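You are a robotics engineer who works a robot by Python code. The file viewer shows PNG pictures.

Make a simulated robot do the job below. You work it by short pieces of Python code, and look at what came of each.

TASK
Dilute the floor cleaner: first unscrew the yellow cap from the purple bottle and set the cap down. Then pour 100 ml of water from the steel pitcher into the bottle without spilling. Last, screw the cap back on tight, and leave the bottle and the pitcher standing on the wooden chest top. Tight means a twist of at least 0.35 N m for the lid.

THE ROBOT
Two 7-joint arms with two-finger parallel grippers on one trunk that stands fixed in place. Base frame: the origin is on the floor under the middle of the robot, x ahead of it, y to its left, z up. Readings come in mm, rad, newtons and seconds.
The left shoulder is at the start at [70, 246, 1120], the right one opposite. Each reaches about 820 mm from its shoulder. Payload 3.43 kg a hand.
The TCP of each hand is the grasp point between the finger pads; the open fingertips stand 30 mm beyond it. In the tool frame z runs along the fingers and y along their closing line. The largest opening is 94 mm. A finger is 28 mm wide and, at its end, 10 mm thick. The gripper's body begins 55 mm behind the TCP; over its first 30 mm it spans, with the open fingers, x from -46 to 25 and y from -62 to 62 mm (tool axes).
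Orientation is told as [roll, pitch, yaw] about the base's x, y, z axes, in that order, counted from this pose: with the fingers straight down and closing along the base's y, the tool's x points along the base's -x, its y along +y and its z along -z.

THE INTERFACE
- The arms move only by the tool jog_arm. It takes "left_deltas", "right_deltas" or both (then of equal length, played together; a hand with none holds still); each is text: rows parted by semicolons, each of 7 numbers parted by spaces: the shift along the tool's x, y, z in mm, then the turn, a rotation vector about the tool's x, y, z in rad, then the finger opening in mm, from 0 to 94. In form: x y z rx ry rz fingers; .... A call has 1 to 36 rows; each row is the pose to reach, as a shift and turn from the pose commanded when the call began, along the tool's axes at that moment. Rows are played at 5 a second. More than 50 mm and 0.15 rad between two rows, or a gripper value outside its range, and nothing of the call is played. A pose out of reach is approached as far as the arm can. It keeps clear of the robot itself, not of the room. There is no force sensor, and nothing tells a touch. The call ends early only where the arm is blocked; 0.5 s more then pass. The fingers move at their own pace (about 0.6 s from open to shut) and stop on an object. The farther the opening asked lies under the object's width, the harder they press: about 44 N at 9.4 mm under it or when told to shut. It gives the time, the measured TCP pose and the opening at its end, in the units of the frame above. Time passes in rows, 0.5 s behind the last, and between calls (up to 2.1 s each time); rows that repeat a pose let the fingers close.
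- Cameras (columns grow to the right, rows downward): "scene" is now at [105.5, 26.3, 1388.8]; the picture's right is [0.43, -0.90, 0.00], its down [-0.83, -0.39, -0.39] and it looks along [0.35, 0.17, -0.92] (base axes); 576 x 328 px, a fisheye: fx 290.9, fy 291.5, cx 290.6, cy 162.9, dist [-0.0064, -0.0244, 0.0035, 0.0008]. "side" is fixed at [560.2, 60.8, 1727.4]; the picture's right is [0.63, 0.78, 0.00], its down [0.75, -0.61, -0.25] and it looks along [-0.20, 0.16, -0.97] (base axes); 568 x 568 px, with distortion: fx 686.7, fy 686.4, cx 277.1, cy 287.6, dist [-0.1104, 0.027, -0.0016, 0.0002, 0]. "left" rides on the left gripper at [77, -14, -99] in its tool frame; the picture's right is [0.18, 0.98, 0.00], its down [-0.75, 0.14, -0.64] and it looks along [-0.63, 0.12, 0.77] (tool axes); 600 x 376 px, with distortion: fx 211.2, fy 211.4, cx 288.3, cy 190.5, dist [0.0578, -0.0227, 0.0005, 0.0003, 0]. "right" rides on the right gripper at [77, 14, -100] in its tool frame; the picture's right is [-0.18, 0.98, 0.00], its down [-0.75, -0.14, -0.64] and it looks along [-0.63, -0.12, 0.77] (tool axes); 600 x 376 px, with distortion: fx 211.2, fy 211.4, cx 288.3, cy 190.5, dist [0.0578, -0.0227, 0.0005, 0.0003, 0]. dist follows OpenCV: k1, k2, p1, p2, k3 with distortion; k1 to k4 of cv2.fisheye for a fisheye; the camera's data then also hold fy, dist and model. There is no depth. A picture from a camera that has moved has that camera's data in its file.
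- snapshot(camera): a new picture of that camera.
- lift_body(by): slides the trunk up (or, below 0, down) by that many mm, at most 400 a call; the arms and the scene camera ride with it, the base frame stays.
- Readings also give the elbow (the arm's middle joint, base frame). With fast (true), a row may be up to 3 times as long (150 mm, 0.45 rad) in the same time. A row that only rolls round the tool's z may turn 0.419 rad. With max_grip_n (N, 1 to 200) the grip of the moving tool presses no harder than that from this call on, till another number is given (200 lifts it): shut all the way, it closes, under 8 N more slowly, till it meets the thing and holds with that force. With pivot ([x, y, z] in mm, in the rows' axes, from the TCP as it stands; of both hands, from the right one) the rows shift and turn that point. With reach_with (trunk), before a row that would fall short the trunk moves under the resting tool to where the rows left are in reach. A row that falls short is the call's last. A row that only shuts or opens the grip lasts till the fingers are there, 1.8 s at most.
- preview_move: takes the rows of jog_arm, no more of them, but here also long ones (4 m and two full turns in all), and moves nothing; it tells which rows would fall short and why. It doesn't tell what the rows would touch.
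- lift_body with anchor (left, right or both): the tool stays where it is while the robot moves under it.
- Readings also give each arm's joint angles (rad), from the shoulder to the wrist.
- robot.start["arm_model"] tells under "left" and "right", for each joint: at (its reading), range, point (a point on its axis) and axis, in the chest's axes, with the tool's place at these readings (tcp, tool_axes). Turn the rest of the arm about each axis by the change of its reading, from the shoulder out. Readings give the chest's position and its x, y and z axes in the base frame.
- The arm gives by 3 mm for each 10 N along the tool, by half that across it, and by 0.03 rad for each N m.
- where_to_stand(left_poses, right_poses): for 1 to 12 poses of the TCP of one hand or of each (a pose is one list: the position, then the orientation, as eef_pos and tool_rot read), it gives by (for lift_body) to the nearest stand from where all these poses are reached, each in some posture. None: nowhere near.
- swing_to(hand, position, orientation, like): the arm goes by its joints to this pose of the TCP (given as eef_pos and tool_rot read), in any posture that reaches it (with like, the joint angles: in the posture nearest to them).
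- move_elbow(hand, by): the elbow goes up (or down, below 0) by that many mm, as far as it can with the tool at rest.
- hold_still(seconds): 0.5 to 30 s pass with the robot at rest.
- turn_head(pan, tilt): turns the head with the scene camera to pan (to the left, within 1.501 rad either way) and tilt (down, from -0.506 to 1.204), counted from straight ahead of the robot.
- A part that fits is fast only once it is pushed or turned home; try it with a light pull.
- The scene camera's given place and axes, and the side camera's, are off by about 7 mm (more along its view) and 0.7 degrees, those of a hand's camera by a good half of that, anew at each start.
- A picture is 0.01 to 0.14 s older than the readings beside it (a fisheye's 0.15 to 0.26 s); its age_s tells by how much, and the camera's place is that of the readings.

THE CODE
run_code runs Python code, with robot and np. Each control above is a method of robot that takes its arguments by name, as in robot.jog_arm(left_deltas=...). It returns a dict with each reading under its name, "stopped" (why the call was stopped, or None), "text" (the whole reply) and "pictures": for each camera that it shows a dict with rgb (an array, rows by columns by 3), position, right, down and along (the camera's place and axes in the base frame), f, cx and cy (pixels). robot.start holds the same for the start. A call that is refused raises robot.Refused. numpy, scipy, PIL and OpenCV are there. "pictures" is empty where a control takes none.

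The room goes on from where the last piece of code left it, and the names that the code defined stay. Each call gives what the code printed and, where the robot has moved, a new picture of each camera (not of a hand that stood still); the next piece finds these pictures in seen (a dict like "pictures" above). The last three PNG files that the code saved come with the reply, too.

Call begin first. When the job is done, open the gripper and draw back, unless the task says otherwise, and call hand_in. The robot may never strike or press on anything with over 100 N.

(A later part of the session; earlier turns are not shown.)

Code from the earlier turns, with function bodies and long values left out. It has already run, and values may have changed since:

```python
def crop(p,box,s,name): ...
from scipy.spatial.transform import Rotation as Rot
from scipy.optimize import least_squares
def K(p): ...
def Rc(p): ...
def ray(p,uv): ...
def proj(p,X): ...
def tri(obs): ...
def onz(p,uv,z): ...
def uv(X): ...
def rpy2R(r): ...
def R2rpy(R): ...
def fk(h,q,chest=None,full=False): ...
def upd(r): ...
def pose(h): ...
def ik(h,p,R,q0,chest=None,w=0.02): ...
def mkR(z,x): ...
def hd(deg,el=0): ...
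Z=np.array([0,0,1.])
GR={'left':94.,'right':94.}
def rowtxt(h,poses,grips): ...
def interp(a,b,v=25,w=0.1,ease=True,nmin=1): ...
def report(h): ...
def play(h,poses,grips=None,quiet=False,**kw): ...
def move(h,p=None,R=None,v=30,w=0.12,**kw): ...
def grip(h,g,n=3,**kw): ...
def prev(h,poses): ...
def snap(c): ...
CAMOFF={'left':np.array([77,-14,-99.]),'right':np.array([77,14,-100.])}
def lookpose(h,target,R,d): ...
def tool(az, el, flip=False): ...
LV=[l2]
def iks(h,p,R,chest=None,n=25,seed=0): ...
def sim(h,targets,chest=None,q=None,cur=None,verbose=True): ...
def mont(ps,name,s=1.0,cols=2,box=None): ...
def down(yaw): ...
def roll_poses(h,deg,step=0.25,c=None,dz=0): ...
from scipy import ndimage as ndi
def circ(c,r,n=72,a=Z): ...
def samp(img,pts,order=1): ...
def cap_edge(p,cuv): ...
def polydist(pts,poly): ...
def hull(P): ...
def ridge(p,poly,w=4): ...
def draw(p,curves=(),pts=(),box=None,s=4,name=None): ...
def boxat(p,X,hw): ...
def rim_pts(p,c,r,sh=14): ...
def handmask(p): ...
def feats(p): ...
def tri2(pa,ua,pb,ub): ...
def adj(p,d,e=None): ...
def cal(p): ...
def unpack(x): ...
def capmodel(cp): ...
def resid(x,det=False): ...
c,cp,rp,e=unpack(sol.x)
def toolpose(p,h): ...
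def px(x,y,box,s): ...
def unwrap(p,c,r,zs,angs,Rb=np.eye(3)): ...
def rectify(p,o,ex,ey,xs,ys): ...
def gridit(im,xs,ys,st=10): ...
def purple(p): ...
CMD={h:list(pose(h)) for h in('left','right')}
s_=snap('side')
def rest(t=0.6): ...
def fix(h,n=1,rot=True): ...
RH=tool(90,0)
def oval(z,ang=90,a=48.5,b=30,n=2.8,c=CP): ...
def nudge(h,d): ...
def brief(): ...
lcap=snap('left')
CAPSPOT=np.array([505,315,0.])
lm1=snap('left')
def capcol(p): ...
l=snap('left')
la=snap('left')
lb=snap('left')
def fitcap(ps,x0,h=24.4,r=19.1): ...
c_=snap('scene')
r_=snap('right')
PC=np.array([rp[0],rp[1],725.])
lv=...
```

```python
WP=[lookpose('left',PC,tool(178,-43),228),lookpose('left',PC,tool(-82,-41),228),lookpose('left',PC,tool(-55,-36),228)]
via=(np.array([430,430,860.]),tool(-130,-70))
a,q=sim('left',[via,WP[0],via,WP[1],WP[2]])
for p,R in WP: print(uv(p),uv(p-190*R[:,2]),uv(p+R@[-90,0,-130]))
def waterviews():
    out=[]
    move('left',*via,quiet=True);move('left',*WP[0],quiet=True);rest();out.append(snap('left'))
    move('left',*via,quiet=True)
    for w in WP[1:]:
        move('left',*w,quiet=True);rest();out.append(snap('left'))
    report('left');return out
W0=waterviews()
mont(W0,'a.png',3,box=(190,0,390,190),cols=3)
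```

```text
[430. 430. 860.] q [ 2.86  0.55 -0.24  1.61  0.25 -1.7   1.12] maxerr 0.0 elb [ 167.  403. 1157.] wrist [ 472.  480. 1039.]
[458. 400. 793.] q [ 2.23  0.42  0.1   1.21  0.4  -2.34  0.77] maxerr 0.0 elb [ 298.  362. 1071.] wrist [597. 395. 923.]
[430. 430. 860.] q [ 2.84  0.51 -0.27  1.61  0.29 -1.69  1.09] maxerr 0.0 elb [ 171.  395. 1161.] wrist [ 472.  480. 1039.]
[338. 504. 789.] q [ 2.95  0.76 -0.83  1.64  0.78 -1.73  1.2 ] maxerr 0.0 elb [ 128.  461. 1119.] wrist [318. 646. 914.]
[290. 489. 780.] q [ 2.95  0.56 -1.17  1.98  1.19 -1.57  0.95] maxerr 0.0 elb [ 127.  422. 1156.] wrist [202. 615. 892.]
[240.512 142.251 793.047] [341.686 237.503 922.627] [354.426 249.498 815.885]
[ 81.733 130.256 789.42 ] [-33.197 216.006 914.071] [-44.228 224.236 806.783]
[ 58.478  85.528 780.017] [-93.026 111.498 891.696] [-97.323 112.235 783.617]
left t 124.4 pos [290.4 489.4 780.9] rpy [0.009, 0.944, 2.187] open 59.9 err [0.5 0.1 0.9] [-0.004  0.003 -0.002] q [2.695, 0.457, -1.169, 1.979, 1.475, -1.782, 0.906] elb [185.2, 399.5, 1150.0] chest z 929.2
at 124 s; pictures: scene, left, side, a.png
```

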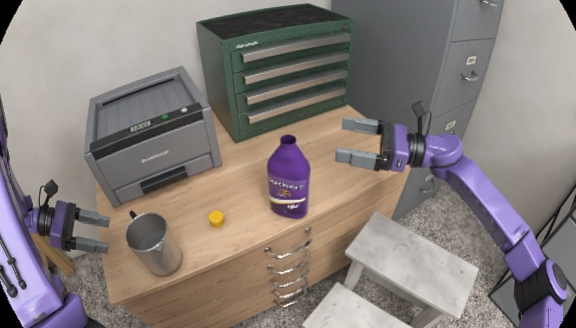

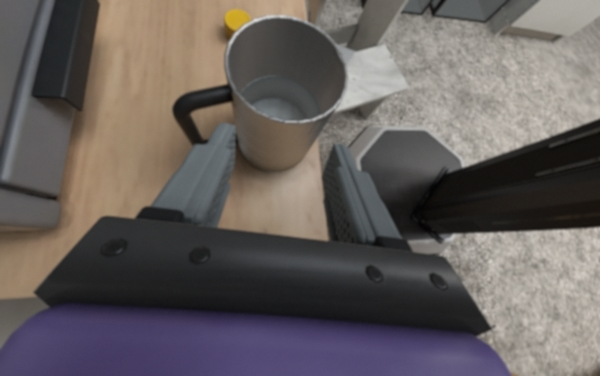

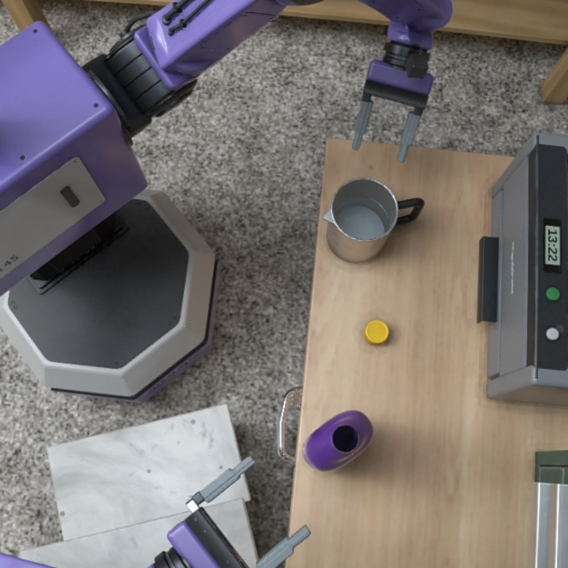

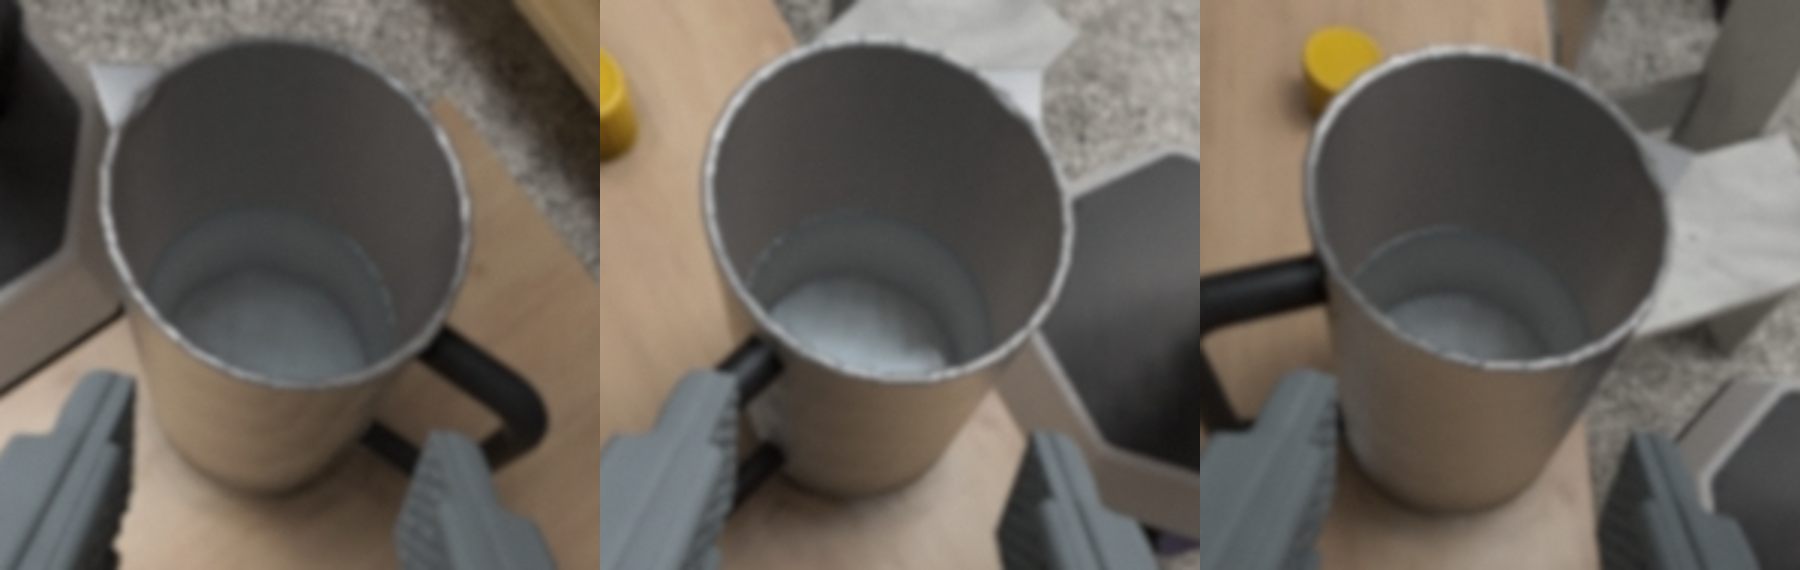

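```python
RR=50.2
def fitrim(p,c0_,r=RR,a=Z):
    q=cal(p);c=np.array(c0_,float)
    E=rim_pts(q,c,r-0.5,10) if np.allclose(a,Z) else ridge(q,proj(q,circ(c,r,60,a)),4)
    for it in range(2):
        s=least_squares(lambda x:polydist(E,proj(q,circ(x,r,120,a))),c,loss='cauchy',f_scale=.4);c=s.x
        if it==0: E=ridge(q,proj(q,circ(c,r,120,a)),2)
    return c,len(E),np.median(abs(s.fun))
def wline(p,c,d0,r=48.7,span=70,win=9):
    q=cal(p);v=c-q['position'];az=np.degrees(np.arctan2(v[1],v[0]));ds=np.arange(d0-win,d0+win,.2);pts=[]
    for a in np.arange(az-span,az+span+1,10):
        im=unwrap(q,c,r,-ds,np.arange(a-5,a+5,.5)).mean(1)
        ch=ndi.gaussian_filter1d((im[:,2]+im[:,1])/2-im[:,0],6,mode='nearest');g=np.gradient(ch);i=g.argmax()
        if 5<i<len(ds)-6: pts.append((a-az,ds[i],g[i],proj(q,c+r*hd(a)-Z*ds[i])))
    return pts
def level(ps,c0_,d0,r=48.7,span=50,show=True):
    out=[];obs=[]
    for p in ps:
        c,n,m=fitrim(p,c0_);w=wline(p,c,d0,r,span);dd=np.array([x[1] for x in w])
        if show: print(p['id'],'rim',c,n,round(m,2),'depth',np.round(np.median(dd),2),np.round(dd,1))
        out.append(np.median(dd));obs.append((p,c,np.array([x[3] for x in w])))
    return np.array(out),obs
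D0,obs0=level(W0+LV[2:],rp[:3],68)
_,obsA=level(LV[:2],rp[:3],70,span=170)
_,obsB=level(W0+LV[2:],rp[:3],68,span=75,show=False)
s=least_squares(lambda x:np.concatenate([polydist(u,proj(cal(p),circ(c-Z*x[1],x[0],120))) for p,c,u in obsA+obsB]),[48.7,68],loss='cauchy',f_scale=.4);print('r,depth',s.x,np.median(abs(s.fun)))
mont([draw(cal(p),[circ(c-Z*126,50.5,120),circ(c-Z*60,50.5,60),circ(c-Z*s.x[1],s.x[0],40)],box=(200,0,380,190),s=3.3) for p,c,u in obs0[:3]],'a.png',cols=3)
s2=snap('side');c2=snap('scene');r2=snap('right')
M0=np.array([593,144.8,860.])
mont([draw(cal(p),[circ(M0,17,40)],box=boxat(cal(p),M0,28),s=8) for p in (s2,c2,r2,lcap)],'b.png',cols=2)
```

```text
40 rim [356.245 400.473 745.82 ] 74 0.17 depth 65.2 [63.4 64.6 65.2 64.8 65.2 66.  66.4 66.8 65.  66.  65.2]
41 rim [354.63  399.44  745.243] 86 0.14 depth 66.0 [67.  67.4 66.6 66.6 66.  66.2 65.6 65.4 64.8 65.2 64. ]
42 rim [352.529 402.003 746.179] 94 0.13 depth 65.2 [65.6 65.6 65.4 66.4 65.4 63.2 64.8 65.2 64.2 64.2 64.4]
8 rim [355.441 400.627 746.033] 91 0.1 depth 66.6 [65.4 67.6 67.4 67.  65.6 66.6 66.2 65.4 67.  65.8 66.8]
9 rim [355.452 400.442 745.809] 82 0.15 depth 66.4 [65.4 65.6 66.8 67.6 66.4 66.4 65.8 67.6 67.4 66.2 67.4]
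6 rim [355.509 400.656 745.627] 76 0.1 depth 67.8 [63.6 65.8 66.6 68.4 66.4 70.  68.2 71.2 71.  71.6 69.4 67.4 67.8 72.2 69.4 67.  73.  68.2 68.6 64.2 65.4 70.2 68.8 69.6 66.4 73.6 67.  65.2 69.2
 66.8 67.8 63.8 63.6 66.2 66.2]
7 rim [355.52  400.896 746.231] 68 0.11 depth 67.4 [72.4 66.6 67.2 64.  67.4 68.8 68.8 64.2 63.6 63.4 69.  64.8 64.6 68.8 65.2 68.  67.4 64.4 63.2 64.2 64.  70.4 66.  66.8 69.8 70.  67.2 67.4 71.6
 68.6 68.8 69.6 70.  69.2 69.8]
r,depth [48.137 64.851] 0.315829286843901
at 124 s; pictures: a.png, b.png
```

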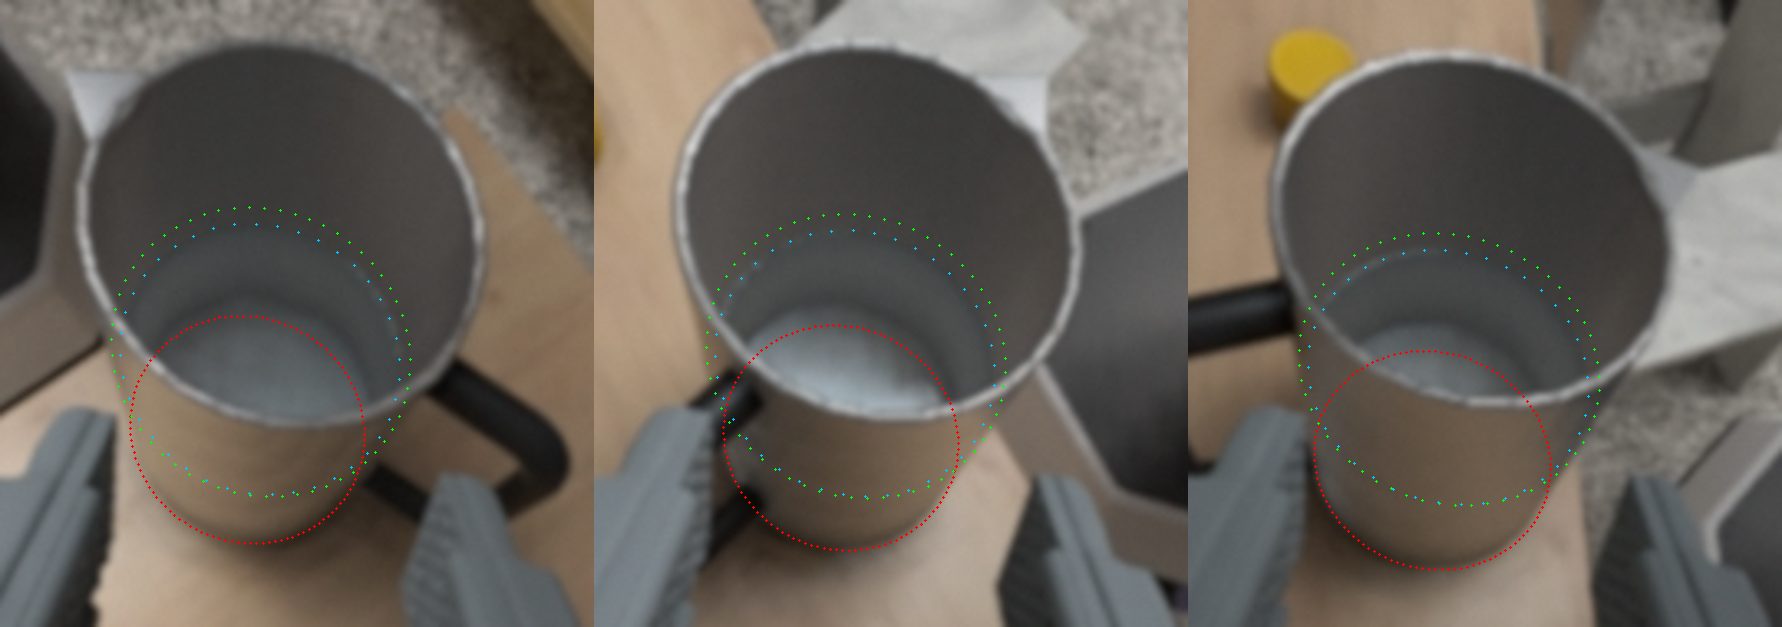

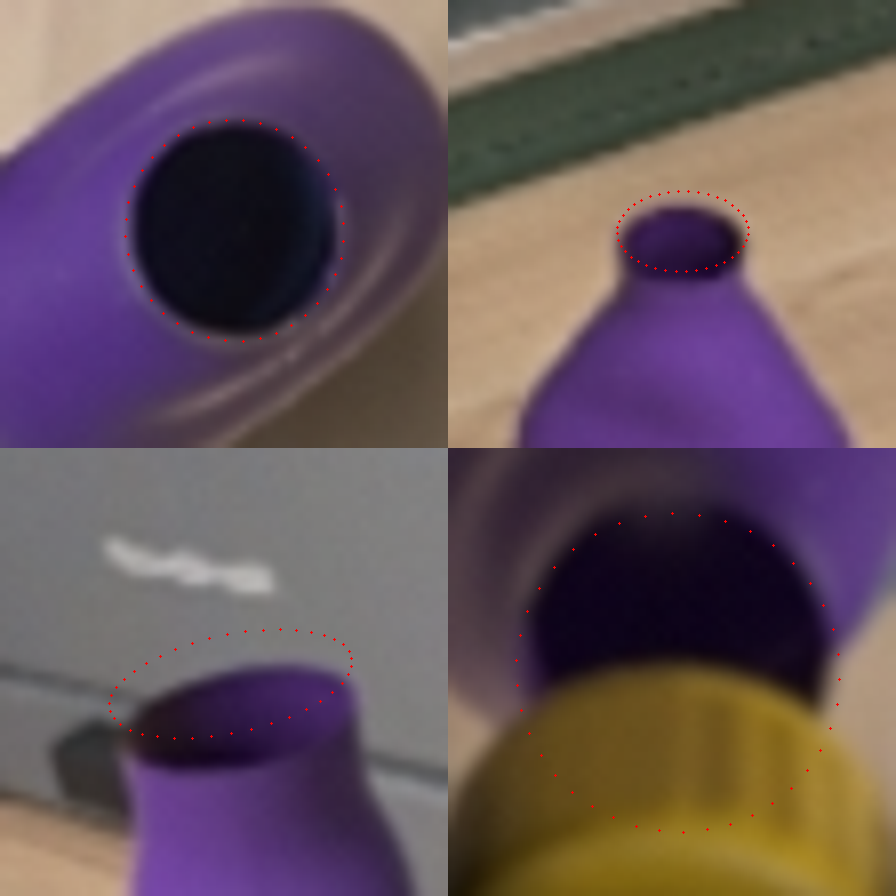

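```python
MOUTH=np.array([593.2,144.8,855.])
RIN=48.4;HIN=123.
def vol(th,lipr=RIN,lipz=0,r=RIN,H=HIN):
    x=np.linspace(-r,r,2001);w=2*np.sqrt(np.clip(r*r-x*x,0,None));h=np.clip(H+lipz-(lipr-x)*np.tan(np.radians(th)),0,H);return np.trapezoid(w*h,x)/1000
V0=np.pi*RIN**2*(HIN-65.3)/1000;print('V0',V0)
for th in range(44,66,1): print(th,round(vol(th)),round(vol(th,64.4,1.8)),end=' | ')
print()
SA=-117.1;INC=12
def pframe(az,th):  # pitcher axes: x toward spout, z up, tilted by th
    return Rot.from_euler('z',az,degrees=True).as_matrix()@Rot.from_euler('y',th,degrees=True).as_matrix()
RG=tool(SA,-90+INC);PG=np.array([rp[0],rp[1],702.])-87*hd(SA)
Rp0=pframe(SA,0);TIPP=np.array([64.4,0,1.8])
R_tp=RG.T@Rp0;c_t=RG.T@(rp[:3]-PG)   # pitcher frame in the tool frame
def ppose(tip,az,th):
    Rp=pframe(az,th);R=Rp@R_tp.T;c=np.array(tip)-Rp@TIPP;return c-R@c_t,R
pre=(PG-RG[:,2]*95,RG)
a,q=sim('left',[(np.array([330,490,850.]),tool(-90,-60)),pre,(PG,RG),(PG+Z*120,RG)])
for az in (-117,-90,-65,-45):
    print('az',az)
    tg=[ppose(MOUTH-hd(az)*b+Z*u,az,th) for b,u,th in((80,50,0),(40,35,25),(0,7,42),(0,7,55),(0,7,63))]
    sim('left',tg,q=q,cur=(PG+Z*120,RG))
```

```text
V0 424.63560783643373
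44 561 461 | 45 549 445 | 46 536 428 | 47 523 410 | 48 510 392 | 49 495 373 | 50 481 355 | 51 465 336 | 52 449 318 | 53 433 300 | 54 416 282 | 55 399 265 | 56 382 248 | 57 366 231 | 58 349 215 | 59 333 200 | 60 317 185 | 61 301 170 | 62 286 156 | 63 271 143 | 64 256 130 | 65 241 117 | 
[330. 490. 850.] q [ 2.59  0.11 -1.06  1.8   1.23 -1.86  0.84] maxerr 0.0 elb [ 231.  302. 1165.] wrist [ 330.  585. 1015.]
[404. 496. 795.] q [ 2.37 -0.03 -0.94  1.71  1.15 -1.51  0.38] maxerr 0.0 elb [ 285.  260. 1125.] wrist [422. 531. 981.]
[395. 478. 702.] q [ 2.22 -0.01 -0.84  1.79  1.21 -1.27  0.2 ] maxerr 0.0 elb [ 312.  264. 1089.] wrist [413. 513. 888.]
[395. 478. 822.] q [ 2.44 -0.1  -0.95  1.77  1.14 -1.56  0.41] maxerr 0.0 elb [ 271.  239. 1140.] wrist [ 413.  513. 1008.]
az -117
[698. 351. 859.] q [ 1.85  0.16 -0.58  0.19  1.35 -2.    1.53] maxerr 18.7 elb [349. 307. 983.] wrist [ 672.  378. 1044.]
[682. 320. 912.] q [ 1.87  0.04 -0.69  0.05  1.22 -2.16  1.73] maxerr 10.5 elb [353. 276. 992.] wrist [ 671.  283. 1099.]
[658. 272. 929.] q [ 1.87 -0.12 -0.76  0.05  1.15 -2.31  1.96] maxerr 22.0 elb [353. 232. 995.] wrist [ 668.  186. 1102.]
[650. 256. 960.] q [ 1.89 -0.2  -0.85  0.05  1.07 -2.36  2.04] maxerr 28.0 elb [ 350.  209. 1002.] wrist [ 658.  133. 1112.]
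[643. 242. 976.] q [ 1.89 -0.26 -0.9   0.05  1.02 -2.4   2.11] maxerr 31.5 elb [ 347.  194. 1002.] wrist [ 650.  100. 1111.]
az -90
[593. 376. 859.] q [ 2.25 -0.08 -0.72  1.11  1.33 -1.78  1.49] maxerr 0.0 elb [ 310.  241. 1093.] wrist [ 593.  416. 1045.]
[593. 341. 912.] q [ 2.31 -0.38 -0.8   1.18  1.09 -1.67  1.6 ] maxerr 0.0 elb [ 289.  157. 1100.] wrist [ 593.  299. 1098.]
[593. 288. 929.] q [ 2.47 -0.38 -0.38  1.19  0.47 -1.59  1.97] maxerr 0.1 elb [ 262.  148. 1125.] wrist [ 593.  193. 1094.]
[593. 269. 960.] q [ 2.48 -0.38 -0.22  1.12  0.21 -1.72  2.19] maxerr 0.0 elb [ 259.  144. 1126.] wrist [ 593.  140. 1099.]
[593. 254. 976.] q [ 2.47 -0.38 -0.13  1.08  0.08 -1.84  2.32] maxerr 0.0 elb [ 260.  141. 1123.] wrist [ 593.  107. 1096.]
az -65
[495. 355. 859.] q [ 2.5  -0.37 -0.78  1.74  1.39 -1.56  1.55] maxerr 0.0 elb [ 253.  160. 1139.] wrist [ 479.  390. 1045.]
[510. 323. 912.] q [ 2.63 -0.38 -0.5   1.54  0.8  -1.57  2.07] maxerr 0.0 elb [ 226.  151. 1156.] wrist [ 528.  284. 1098.]
[533. 275. 929.] q [ 2.56 -0.38 -0.3   1.31  0.56 -1.83  2.48] maxerr 0.0 elb [ 243.  146. 1141.] wrist [ 573.  189. 1094.]
[541. 258. 960.] q [ 2.47 -0.38 -0.23  1.11  0.5  -2.14  2.72] maxerr 0.0 elb [ 261.  144. 1124.] wrist [ 595.  140. 1099.]
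[547. 244. 976.] q [ 2.39 -0.38 -0.2   0.97  0.52 -2.38  2.89] maxerr 0.0 elb [ 275.  143. 1108.] wrist [ 609.  110. 1096.]
az -45
[430. 308. 859.] q [ 2.9  -0.38 -0.49  2.1   1.1  -1.23  1.87] maxerr 0.0 elb [ 162.  151. 1189.] wrist [ 402.  336. 1045.]
[454. 284. 912.] q [ 2.84 -0.38 -0.32  1.75  0.73 -1.6   2.51] maxerr 0.0 elb [ 177.  146. 1181.] wrist [ 484.  254. 1098.]
[492. 246. 929.] q [ 2.62 -0.38 -0.23  1.38  0.72 -2.02  2.92] maxerr 0.0 elb [ 230.  144. 1150.] wrist [ 559.  179. 1094.]
[505. 233. 960.] q [ 2.56 -0.38 -0.2   1.21  0.71 -2.25  2.98] maxerr 14.9 elb [ 243.  143. 1140.] wrist [ 578.  146. 1108.]
[516. 222. 976.] q [ 2.53 -0.38 -0.16  1.13  0.66 -2.35  2.98] maxerr 26.6 elb [ 249.  142. 1134.] wrist [ 584.  122. 1114.]
at 124 s; pictures: none, as the robot has not moved
```

```python
GR['left']=50
move('left',[330,490,850.],tool(-90,-60));move('left',*pre);fix('left')
l=snap('left')
HC=lambda c,Rp: np.array(c)+np.array([[-x,0,-16] for x in range(52,90,3)]+[[-95,0,-z] for z in range(20,95,3)])@Rp.T
draw(cal(l),[circ(rp[:3],RR,90),HC(rp[:3],Rp0)],box=(170,0,410,240),s=3.5,name='a.png');
```

```text
left t 127.0 pos [328.  489.7 851.2] rpy [0.002, 0.522, 1.573] open 49.7 err [-2.  -0.3  1.2] [0.002 0.002 0.001] q [2.595, 0.098, -1.061, 1.806, 1.232, -1.859, 0.836] elb [230.5, 297.1, 1163.3] chest z 929.0
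left t 129.0 pos [403.  495.2 795.3] rpy [0.003, 0.21, 1.1] open 49.7 err [-1.2 -0.5  0.4] [0.001 0.003 0.002] q [2.374, -0.035, -0.935, 1.716, 1.14, -1.503, 0.377] elb [284.8, 259.0, 1124.2] chest z 928.9
left t 130.7 pos [402.9 495.7 794.8] rpy [0.002, 0.209, 1.101] open 49.7 err [-1.3  0.  -0.1] [0.001 0.002 0.003] q [2.36, -0.04, -0.942, 1.71, 1.159, -1.511, 0.374] elb [287.6, 256.7, 1120.3] chest z 929.4
at 131 s; pictures: scene, left, side, a.png
```

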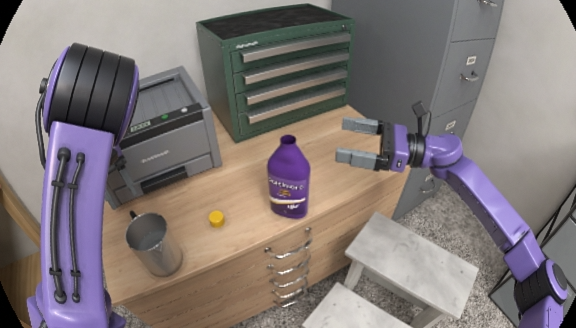

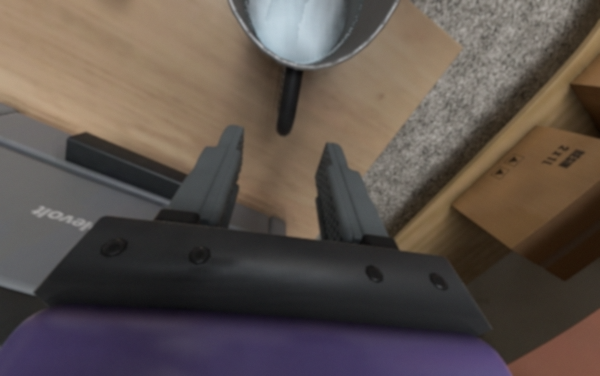

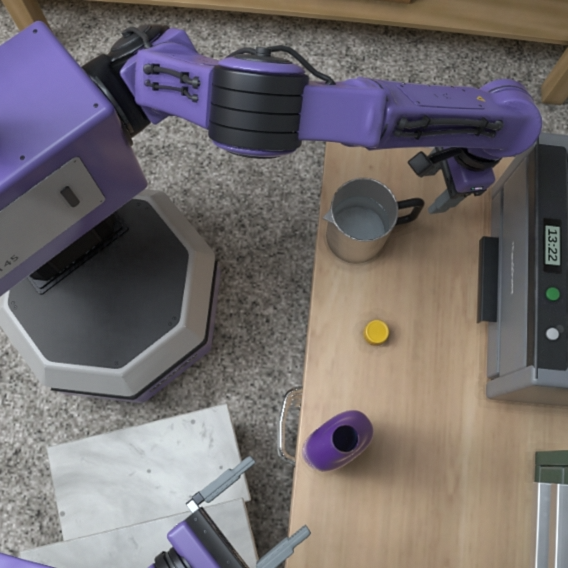

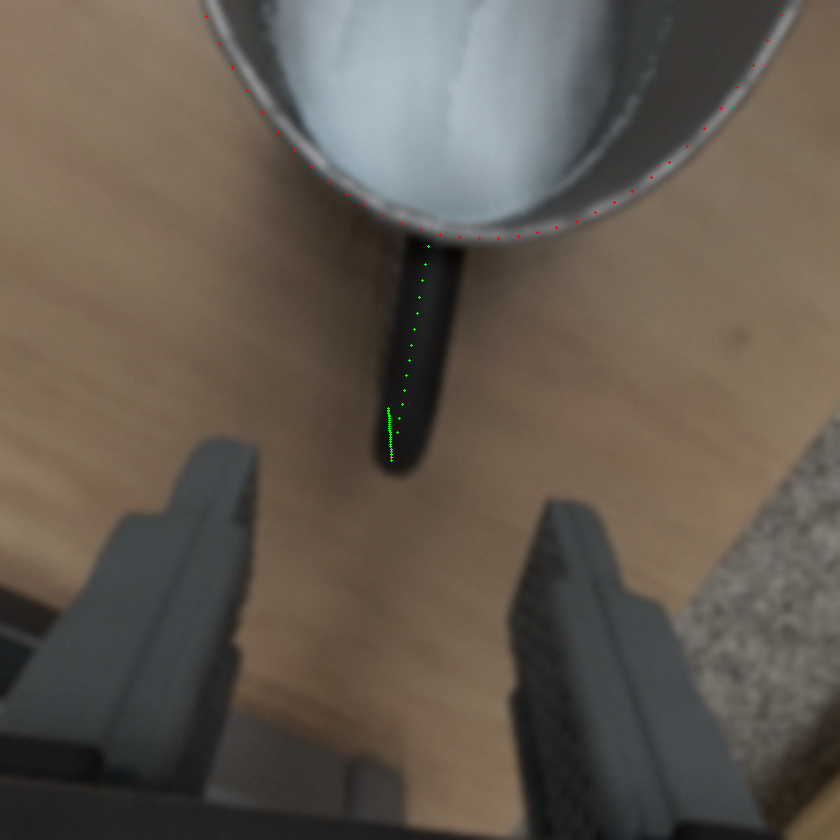

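```python
move('left',PG,RG,v=15);rest();report('left');lg0=snap('left')
play('left',[tuple(CMD['left'])]*8,[40,32,26,21,17,13,9,5]);grip('left',0,n=4);rest();report('left');lg1=snap('left')
Tg,Rg=pose('left')
mont([draw(cal(p),[circ(rp[:3],RR,90),HC(rp[:3],Rp0)],box=(130,0,470,240),s=2.4) for p in (lg0,lg1)],'a.png')
```

```text
left t 133.5 pos [395.4 476.8 703.7] rpy [0.002, 0.21, 1.101] open 49.7 err [ 0.2 -1.3  1.7] [0.    0.002 0.003] q [2.218, -0.021, -0.846, 1.798, 1.22, -1.272, 0.202] elb [314.1, 261.4, 1089.4] chest z 929.5
left t 134.1 pos [395.4 476.8 703.8] rpy [0.002, 0.21, 1.101] open 49.7 err [ 0.2 -1.3  1.8] [0.    0.002 0.003] q [2.218, -0.021, -0.848, 1.798, 1.222, -1.274, 0.202] elb [310.9, 259.1, 1088.1] chest z 929.5
left t 136.0 pos [395.5 477.  703.5] rpy [0.002, 0.21, 1.101] open 17.8 err [ 0.3 -1.1  1.5] [0.    0.002 0.003] q [2.218, -0.019, -0.846, 1.796, 1.22, -1.274, 0.202] elb [311.3, 263.7, 1092.0] chest z 929.5
left t 137.0 pos [395.5 477.  703.5] rpy [0.002, 0.21, 1.101] open 17.7 err [ 0.3 -1.1  1.5] [0.    0.002 0.003] q [2.218, -0.019, -0.846, 1.796, 1.22, -1.274, 0.202] elb [311.3, 263.7, 1092.0] chest z 929.5
left t 137.6 pos [395.5 477.  703.5] rpy [0.002, 0.21, 1.101] open 17.7 err [ 0.3 -1.1  1.5] [0.    0.002 0.003] q [2.218, -0.019, -0.846, 1.796, 1.22, -1.274, 0.202] elb [311.3, 263.7, 1092.0] chest z 929.5
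at 138 s; pictures: scene, left, side, a.png
```

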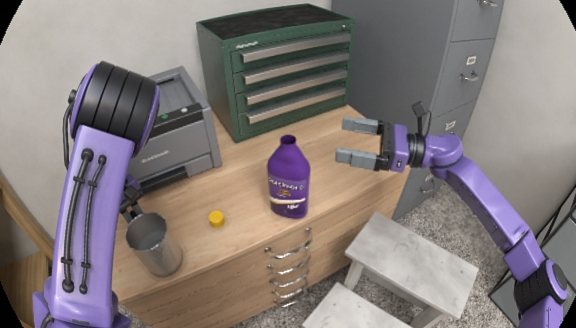

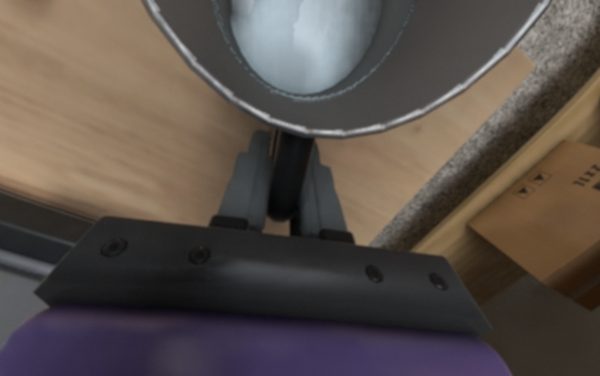

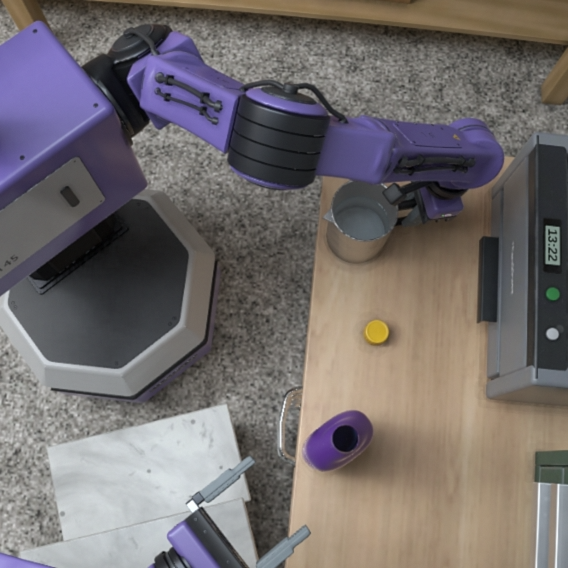

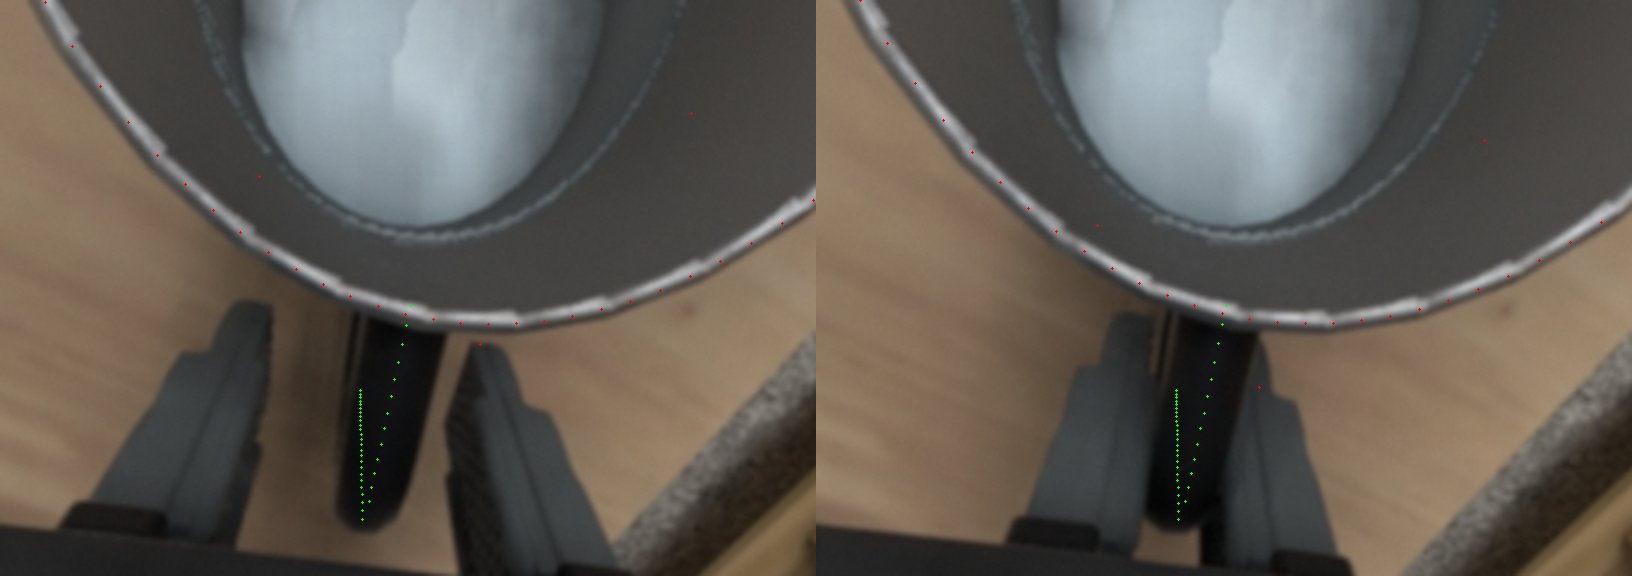

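```python
def rimrow(p):
    g=ndi.gaussian_filter(p['rgb'].astype(float).mean(-1),0.8);out=[]
    for col,(a,b) in ((190,(40,90)),(250,(95,130)),(330,(120,150)),(420,(95,130)),(500,(35,75))):
        v=g[a:b,col-2:col+3].mean(1);v2=v-ndi.uniform_filter1d(v,9);i=int(np.clip(v2.argmax(),1,len(v)-2));out.append(a+i+0.5*(v2[i-1]-v2[i+1])/(v2[i-1]-2*v2[i]+v2[i+1]))
    return np.round(out,1)
print(rimrow(lg1))
move('left',PG+Z*30,RG,v=6);rest(1);report('left');lg2=snap('left');print(rimrow(lg2))
rest(3);lg3=snap('left');print(rimrow(lg3))
```

```text
[ 54.9 107.9 131.9 111.5  54.2]
left t 140.1 pos [394.7 478.1 732.5] rpy [0.0, 0.214, 1.101] open 17.8 err [-0.5  0.   0.5] [-0.004  0.002  0.003] q [2.285, -0.037, -0.871, 1.801, 1.187, -1.335, 0.253] elb [303.0, 258.5, 1104.4] chest z 929.5
left t 141.1 pos [394.7 477.7 732.2] rpy [0.0, 0.214, 1.101] open 17.8 err [-0.5 -0.4  0.2] [-0.004  0.002  0.003] q [2.285, -0.038, -0.869, 1.803, 1.187, -1.333, 0.253] elb [303.0, 258.5, 1104.4] chest z 929.5
[ 54.8 105.8 129.9 108.9  49. ]
[ 53.  105.6 129.8 108.6  48.8]
at 144 s; pictures: scene, right, left, side
```

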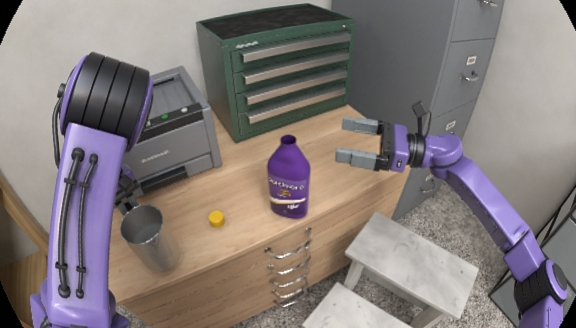

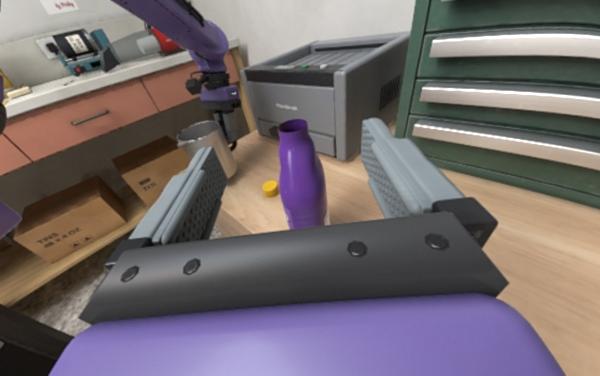

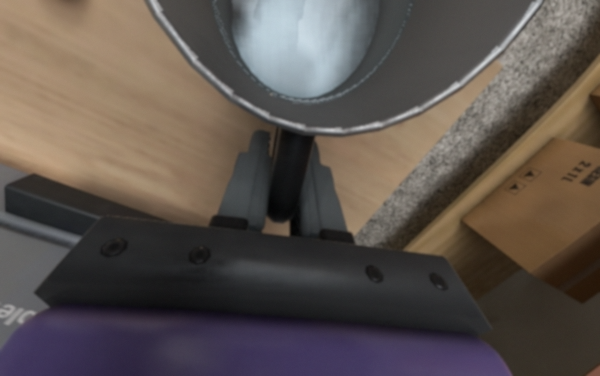

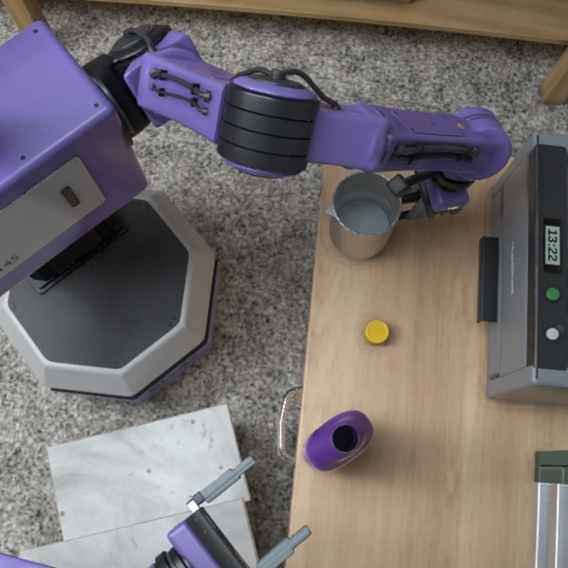

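```python
AZ=-80
def ppath(wps,v=12,w=0.06,ease=True):
    # waypoints (tip, az, th) -> smooth tool poses
    W=np.array([np.r_[t,a,th] for t,a,th in wps],float)
    P=[ppose(x[:3],x[3],x[4]) for x in W]
    L=np.r_[0,np.cumsum([max(np.linalg.norm(P[i+1][0]-P[i][0])/v,np.linalg.norm(W[i+1,:3]-W[i,:3])/v,np.linalg.norm(Rot.from_matrix(P[i+1][1]@P[i][1].T).as_rotvec())/w,1e-3) for i in range(len(W)-1)])]
    n=max(1,int(np.ceil(L[-1]*(1.5 if ease else 1))));s=np.arange(1,n+1)/n
    if ease: s=s*s*(3-2*s)
    X=np.stack([np.interp(s*L[-1],L,W[:,k]) for k in range(5)],1)
    return [ppose(x[:3],x[3],x[4]) for x in X]
def tipat(b,u,az=None): return MOUTH-hd(AZ if az is None else az)*b+Z*u
move('left',PG+Z*110,RG,v=14)
move('left',*ppose(tipat(85,45),AZ,0),v=16,w=0.06);rest(1)
Ro=tool(85,3);po=MOUTH+Z*50-hd(85)*205-Ro@CAMOFF['right'];print(po)
sim('right',[(po,Ro)]);move('right',po,Ro,v=15);rest()
robot.turn_head(pan=0.33,tilt=0.6)
def look():
    global l_,r_,c_,s_
    l_=snap('left');r_=snap('right');c_=snap('scene');s_=snap('side')
def pitcher_now():
    T,R=pose('left');return T+R@c_t,R@R_tp
def pcurves(c,Rp): return [circ(c,RR,90,Rp[:,2]),circ(c-126*Rp[:,2],50.5,60,Rp[:,2]),circ(MOUTH,16.3,30),c+Rp@TIPP]
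look();print(rimrow(l_));c,Rp=pitcher_now()
mont([draw(cal(r_),pcurves(c,Rp),box=(170,0,410,200),s=3.5),draw(cal(c_),pcurves(c,Rp),box=boxat(cal(c_),c-Z*40,60),s=5.8)],'a.png')
```

```text
left t 146.4 pos [395.3 479.9 813.4] rpy [0.0, 0.214, 1.101] open 17.8 err [0.1 1.8 1.4] [-0.004  0.002  0.003] q [2.431, -0.094, -0.939, 1.777, 1.14, -1.532, 0.396] elb [273.2, 244.6, 1139.5] chest z 928.9
left t 150.4 pos [553.7 377.7 854.4] rpy [0.008, 0.208, 1.75] open 17.8 err [1.6 0.1 0.2] [0.    0.008 0.003] q [2.351, -0.185, -0.761, 1.393, 1.337, -1.662, 1.48] elb [288.8, 214.1, 1117.9] chest z 929.9
[570.441  45.298 833.339]
[570.  45. 833.] q [ 1.06  0.53  1.99  1.46  2.48  0.77 -1.72] maxerr 0.0 elb [ 306. -370.  811.] wrist [ 554. -144.  823.]
right t 154.1 pos [572.   44.3 836.1] rpy [-3.094, 1.524, 1.535] open 93.7 err [ 1.6 -1.   2.8] [-0.005  0.003  0.004] q [1.063, 0.532, 1.988, 1.457, 2.468, 0.78, -1.703] elb [307.5, -369.0, 810.4] chest z 929.9
[ 53.1 106.2 130.6 110.   50.1]
at 156 s; pictures: scene, right, left, side, a.png
```

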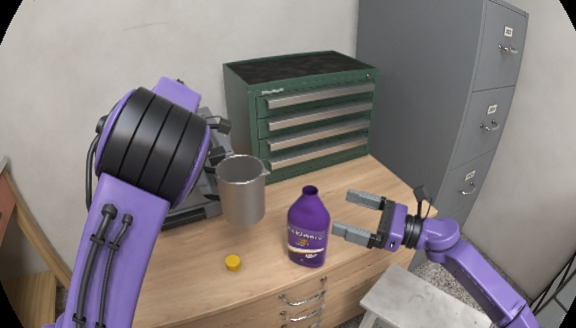

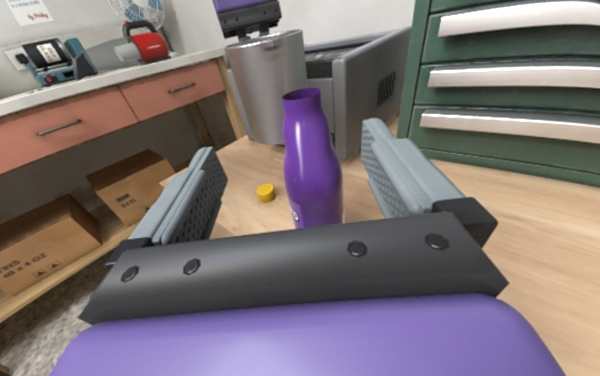

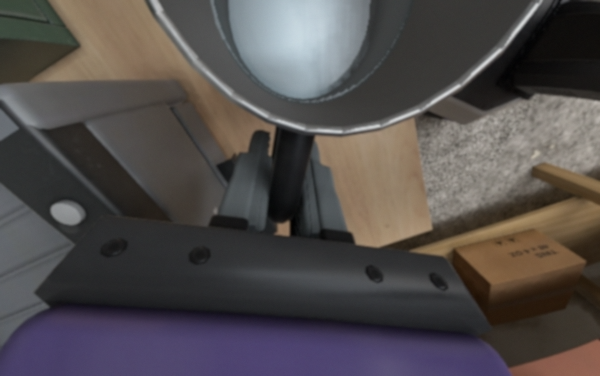

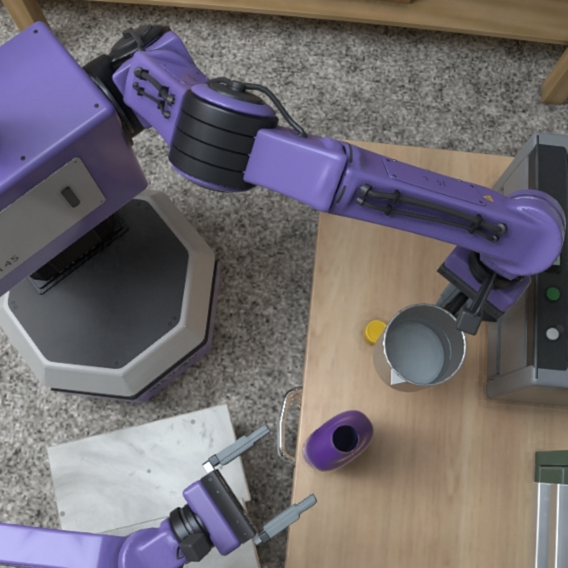

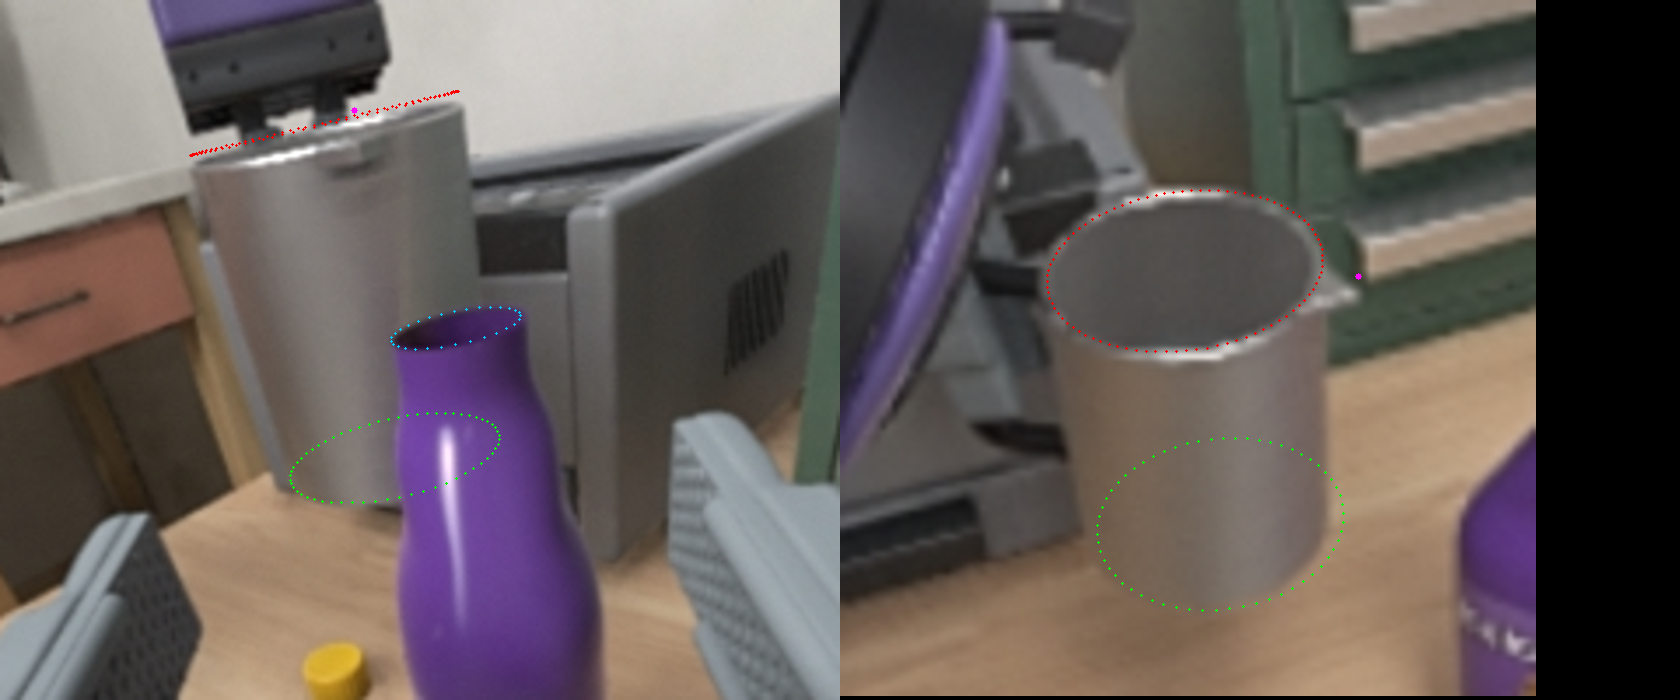

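```python
def front(q,X):
    d=(X-q['position'])@Rc(q).T;return (d[:,2]>0)&(np.hypot(d[:,0],d[:,1])/np.maximum(d[:,2],1e-6)<1.55)
def arcdist(q,E,X):
    ok=front(q,X);P=proj(q,X);T=np.roll(P,-1,0)-np.roll(P,1,0);N=np.c_[T[:,1],-T[:,0]];N/=np.linalg.norm(N,axis=1)[:,None]
    P=P[ok];N=N[ok];i=np.linalg.norm(E[:,None]-P,axis=-1).argmin(1);return ((E-P[i])*N[i]).sum(1)
def pfrom(x,c,Rp): return c+x[:3],Rot.from_rotvec(x[3:]).as_matrix()@Rp
def ridge3(q,X,w,sc=1.):
    ok=front(q,X);P=proj(q,X);T=np.roll(P,-1,0)-np.roll(P,1,0);N=np.c_[T[:,1],-T[:,0]];N/=np.linalg.norm(N,axis=1)[:,None]
    g=ndi.gaussian_filter(q['rgb'].astype(float).mean(-1),0.5*sc);out=[];t=np.arange(-w,w+.01,.1)
    for u,n in zip(P[ok],N[ok]):
        if not(w+2<u[0]<g.shape[1]-w-2 and w+2<u[1]<g.shape[0]-w-2): continue
        f=lambda o:samp(g,u+(t+o)[:,None]*n,1)
        v=f(0)-np.maximum(f(1.6*sc),f(-1.6*sc));i=v.argmax();v2=f(0)-(f(1.3*sc)+f(-1.3*sc))/2;j=max(0,i-8)+v2[max(0,i-8):i+9].argmax()
        if v[i]>5 and 1<j<len(t)-2: out.append(u+t[j]*n)
    return np.array(out).reshape(-1,2)
def fitp(ps,c,Rp,tips=(),ws=(4,2.5,1.5)):
    qs=[cal(p) for p in ps];c0_,R0_=c,Rp;x=np.zeros(6)
    for w in ws:
        c,Rp=pfrom(x,c0_,R0_)
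        Es=[ridge3(q,circ(c,RR,90,Rp[:,2]),w*(2 if q['cam']=='left' else 1),2 if q['cam']=='left' else 1) for q in qs]
        def f(x):
            c,Rp=pfrom(x,c0_,R0_);X=circ(c,RR,360,Rp[:,2])
            return np.concatenate([arcdist(q,E,X)*(.4 if q['cam']=='left' else 1) for q,E in zip(qs,Es) if len(E)]+[(proj(cal(p),c+Rp@TIPP)-u) for p,u in tips]+[[(x[3:]@R0_[:,2])*20]])
        s=least_squares(f,x,loss='cauchy',f_scale=.4,x_scale=[1,1,1,.02,.02,.02]);x=s.x
    c,Rp=pfrom(x,c0_,R0_)
    print('n',[len(E) for E in Es],'med',round(np.median(abs(s.fun)),2),'dx',x[:3],'drot',np.degrees(R0_.T@x[3:]),'tilt %.2f'%np.degrees(np.arccos(Rp[2,2])),'tip-mouth',c+Rp@TIPP-MOUTH)
    return c,Rp
T,R=pose('left');Rs=Rot.from_rotvec(Rp[:,1]*np.radians(2.7)).as_matrix()
c1_,Rp1=fitp([l_,c_,s_],T+Rs@(c-T),Rs@Rp)
def show(c,Rp,name='a.png',side=False):
    ims=[draw(cal(r_),pcurves(c,Rp),box=(180,0,400,170),s=3.6),draw(cal(c_),pcurves(c,Rp),box=boxat(cal(c_),(c+MOUTH)/2,52),s=5.9),draw(cal(l_),pcurves(c,Rp)[:1],box=(130,0,570,200),s=1.8)]
    if side: ims.append(draw(cal(s_),pcurves(c,Rp),box=boxat(cal(s_),c,60),s=5))
    mont(ims,name)
show(c1_,Rp1,side=True)
```

```text
n [31, 81, 57] med 0.29 dx [-1.77   2.017  2.75 ] drot [ 0.022 -0.478 -0.   ] tilt 2.08 tip-mouth [-15.367  83.117  41.304]
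at 156 s; pictures: a.png
```

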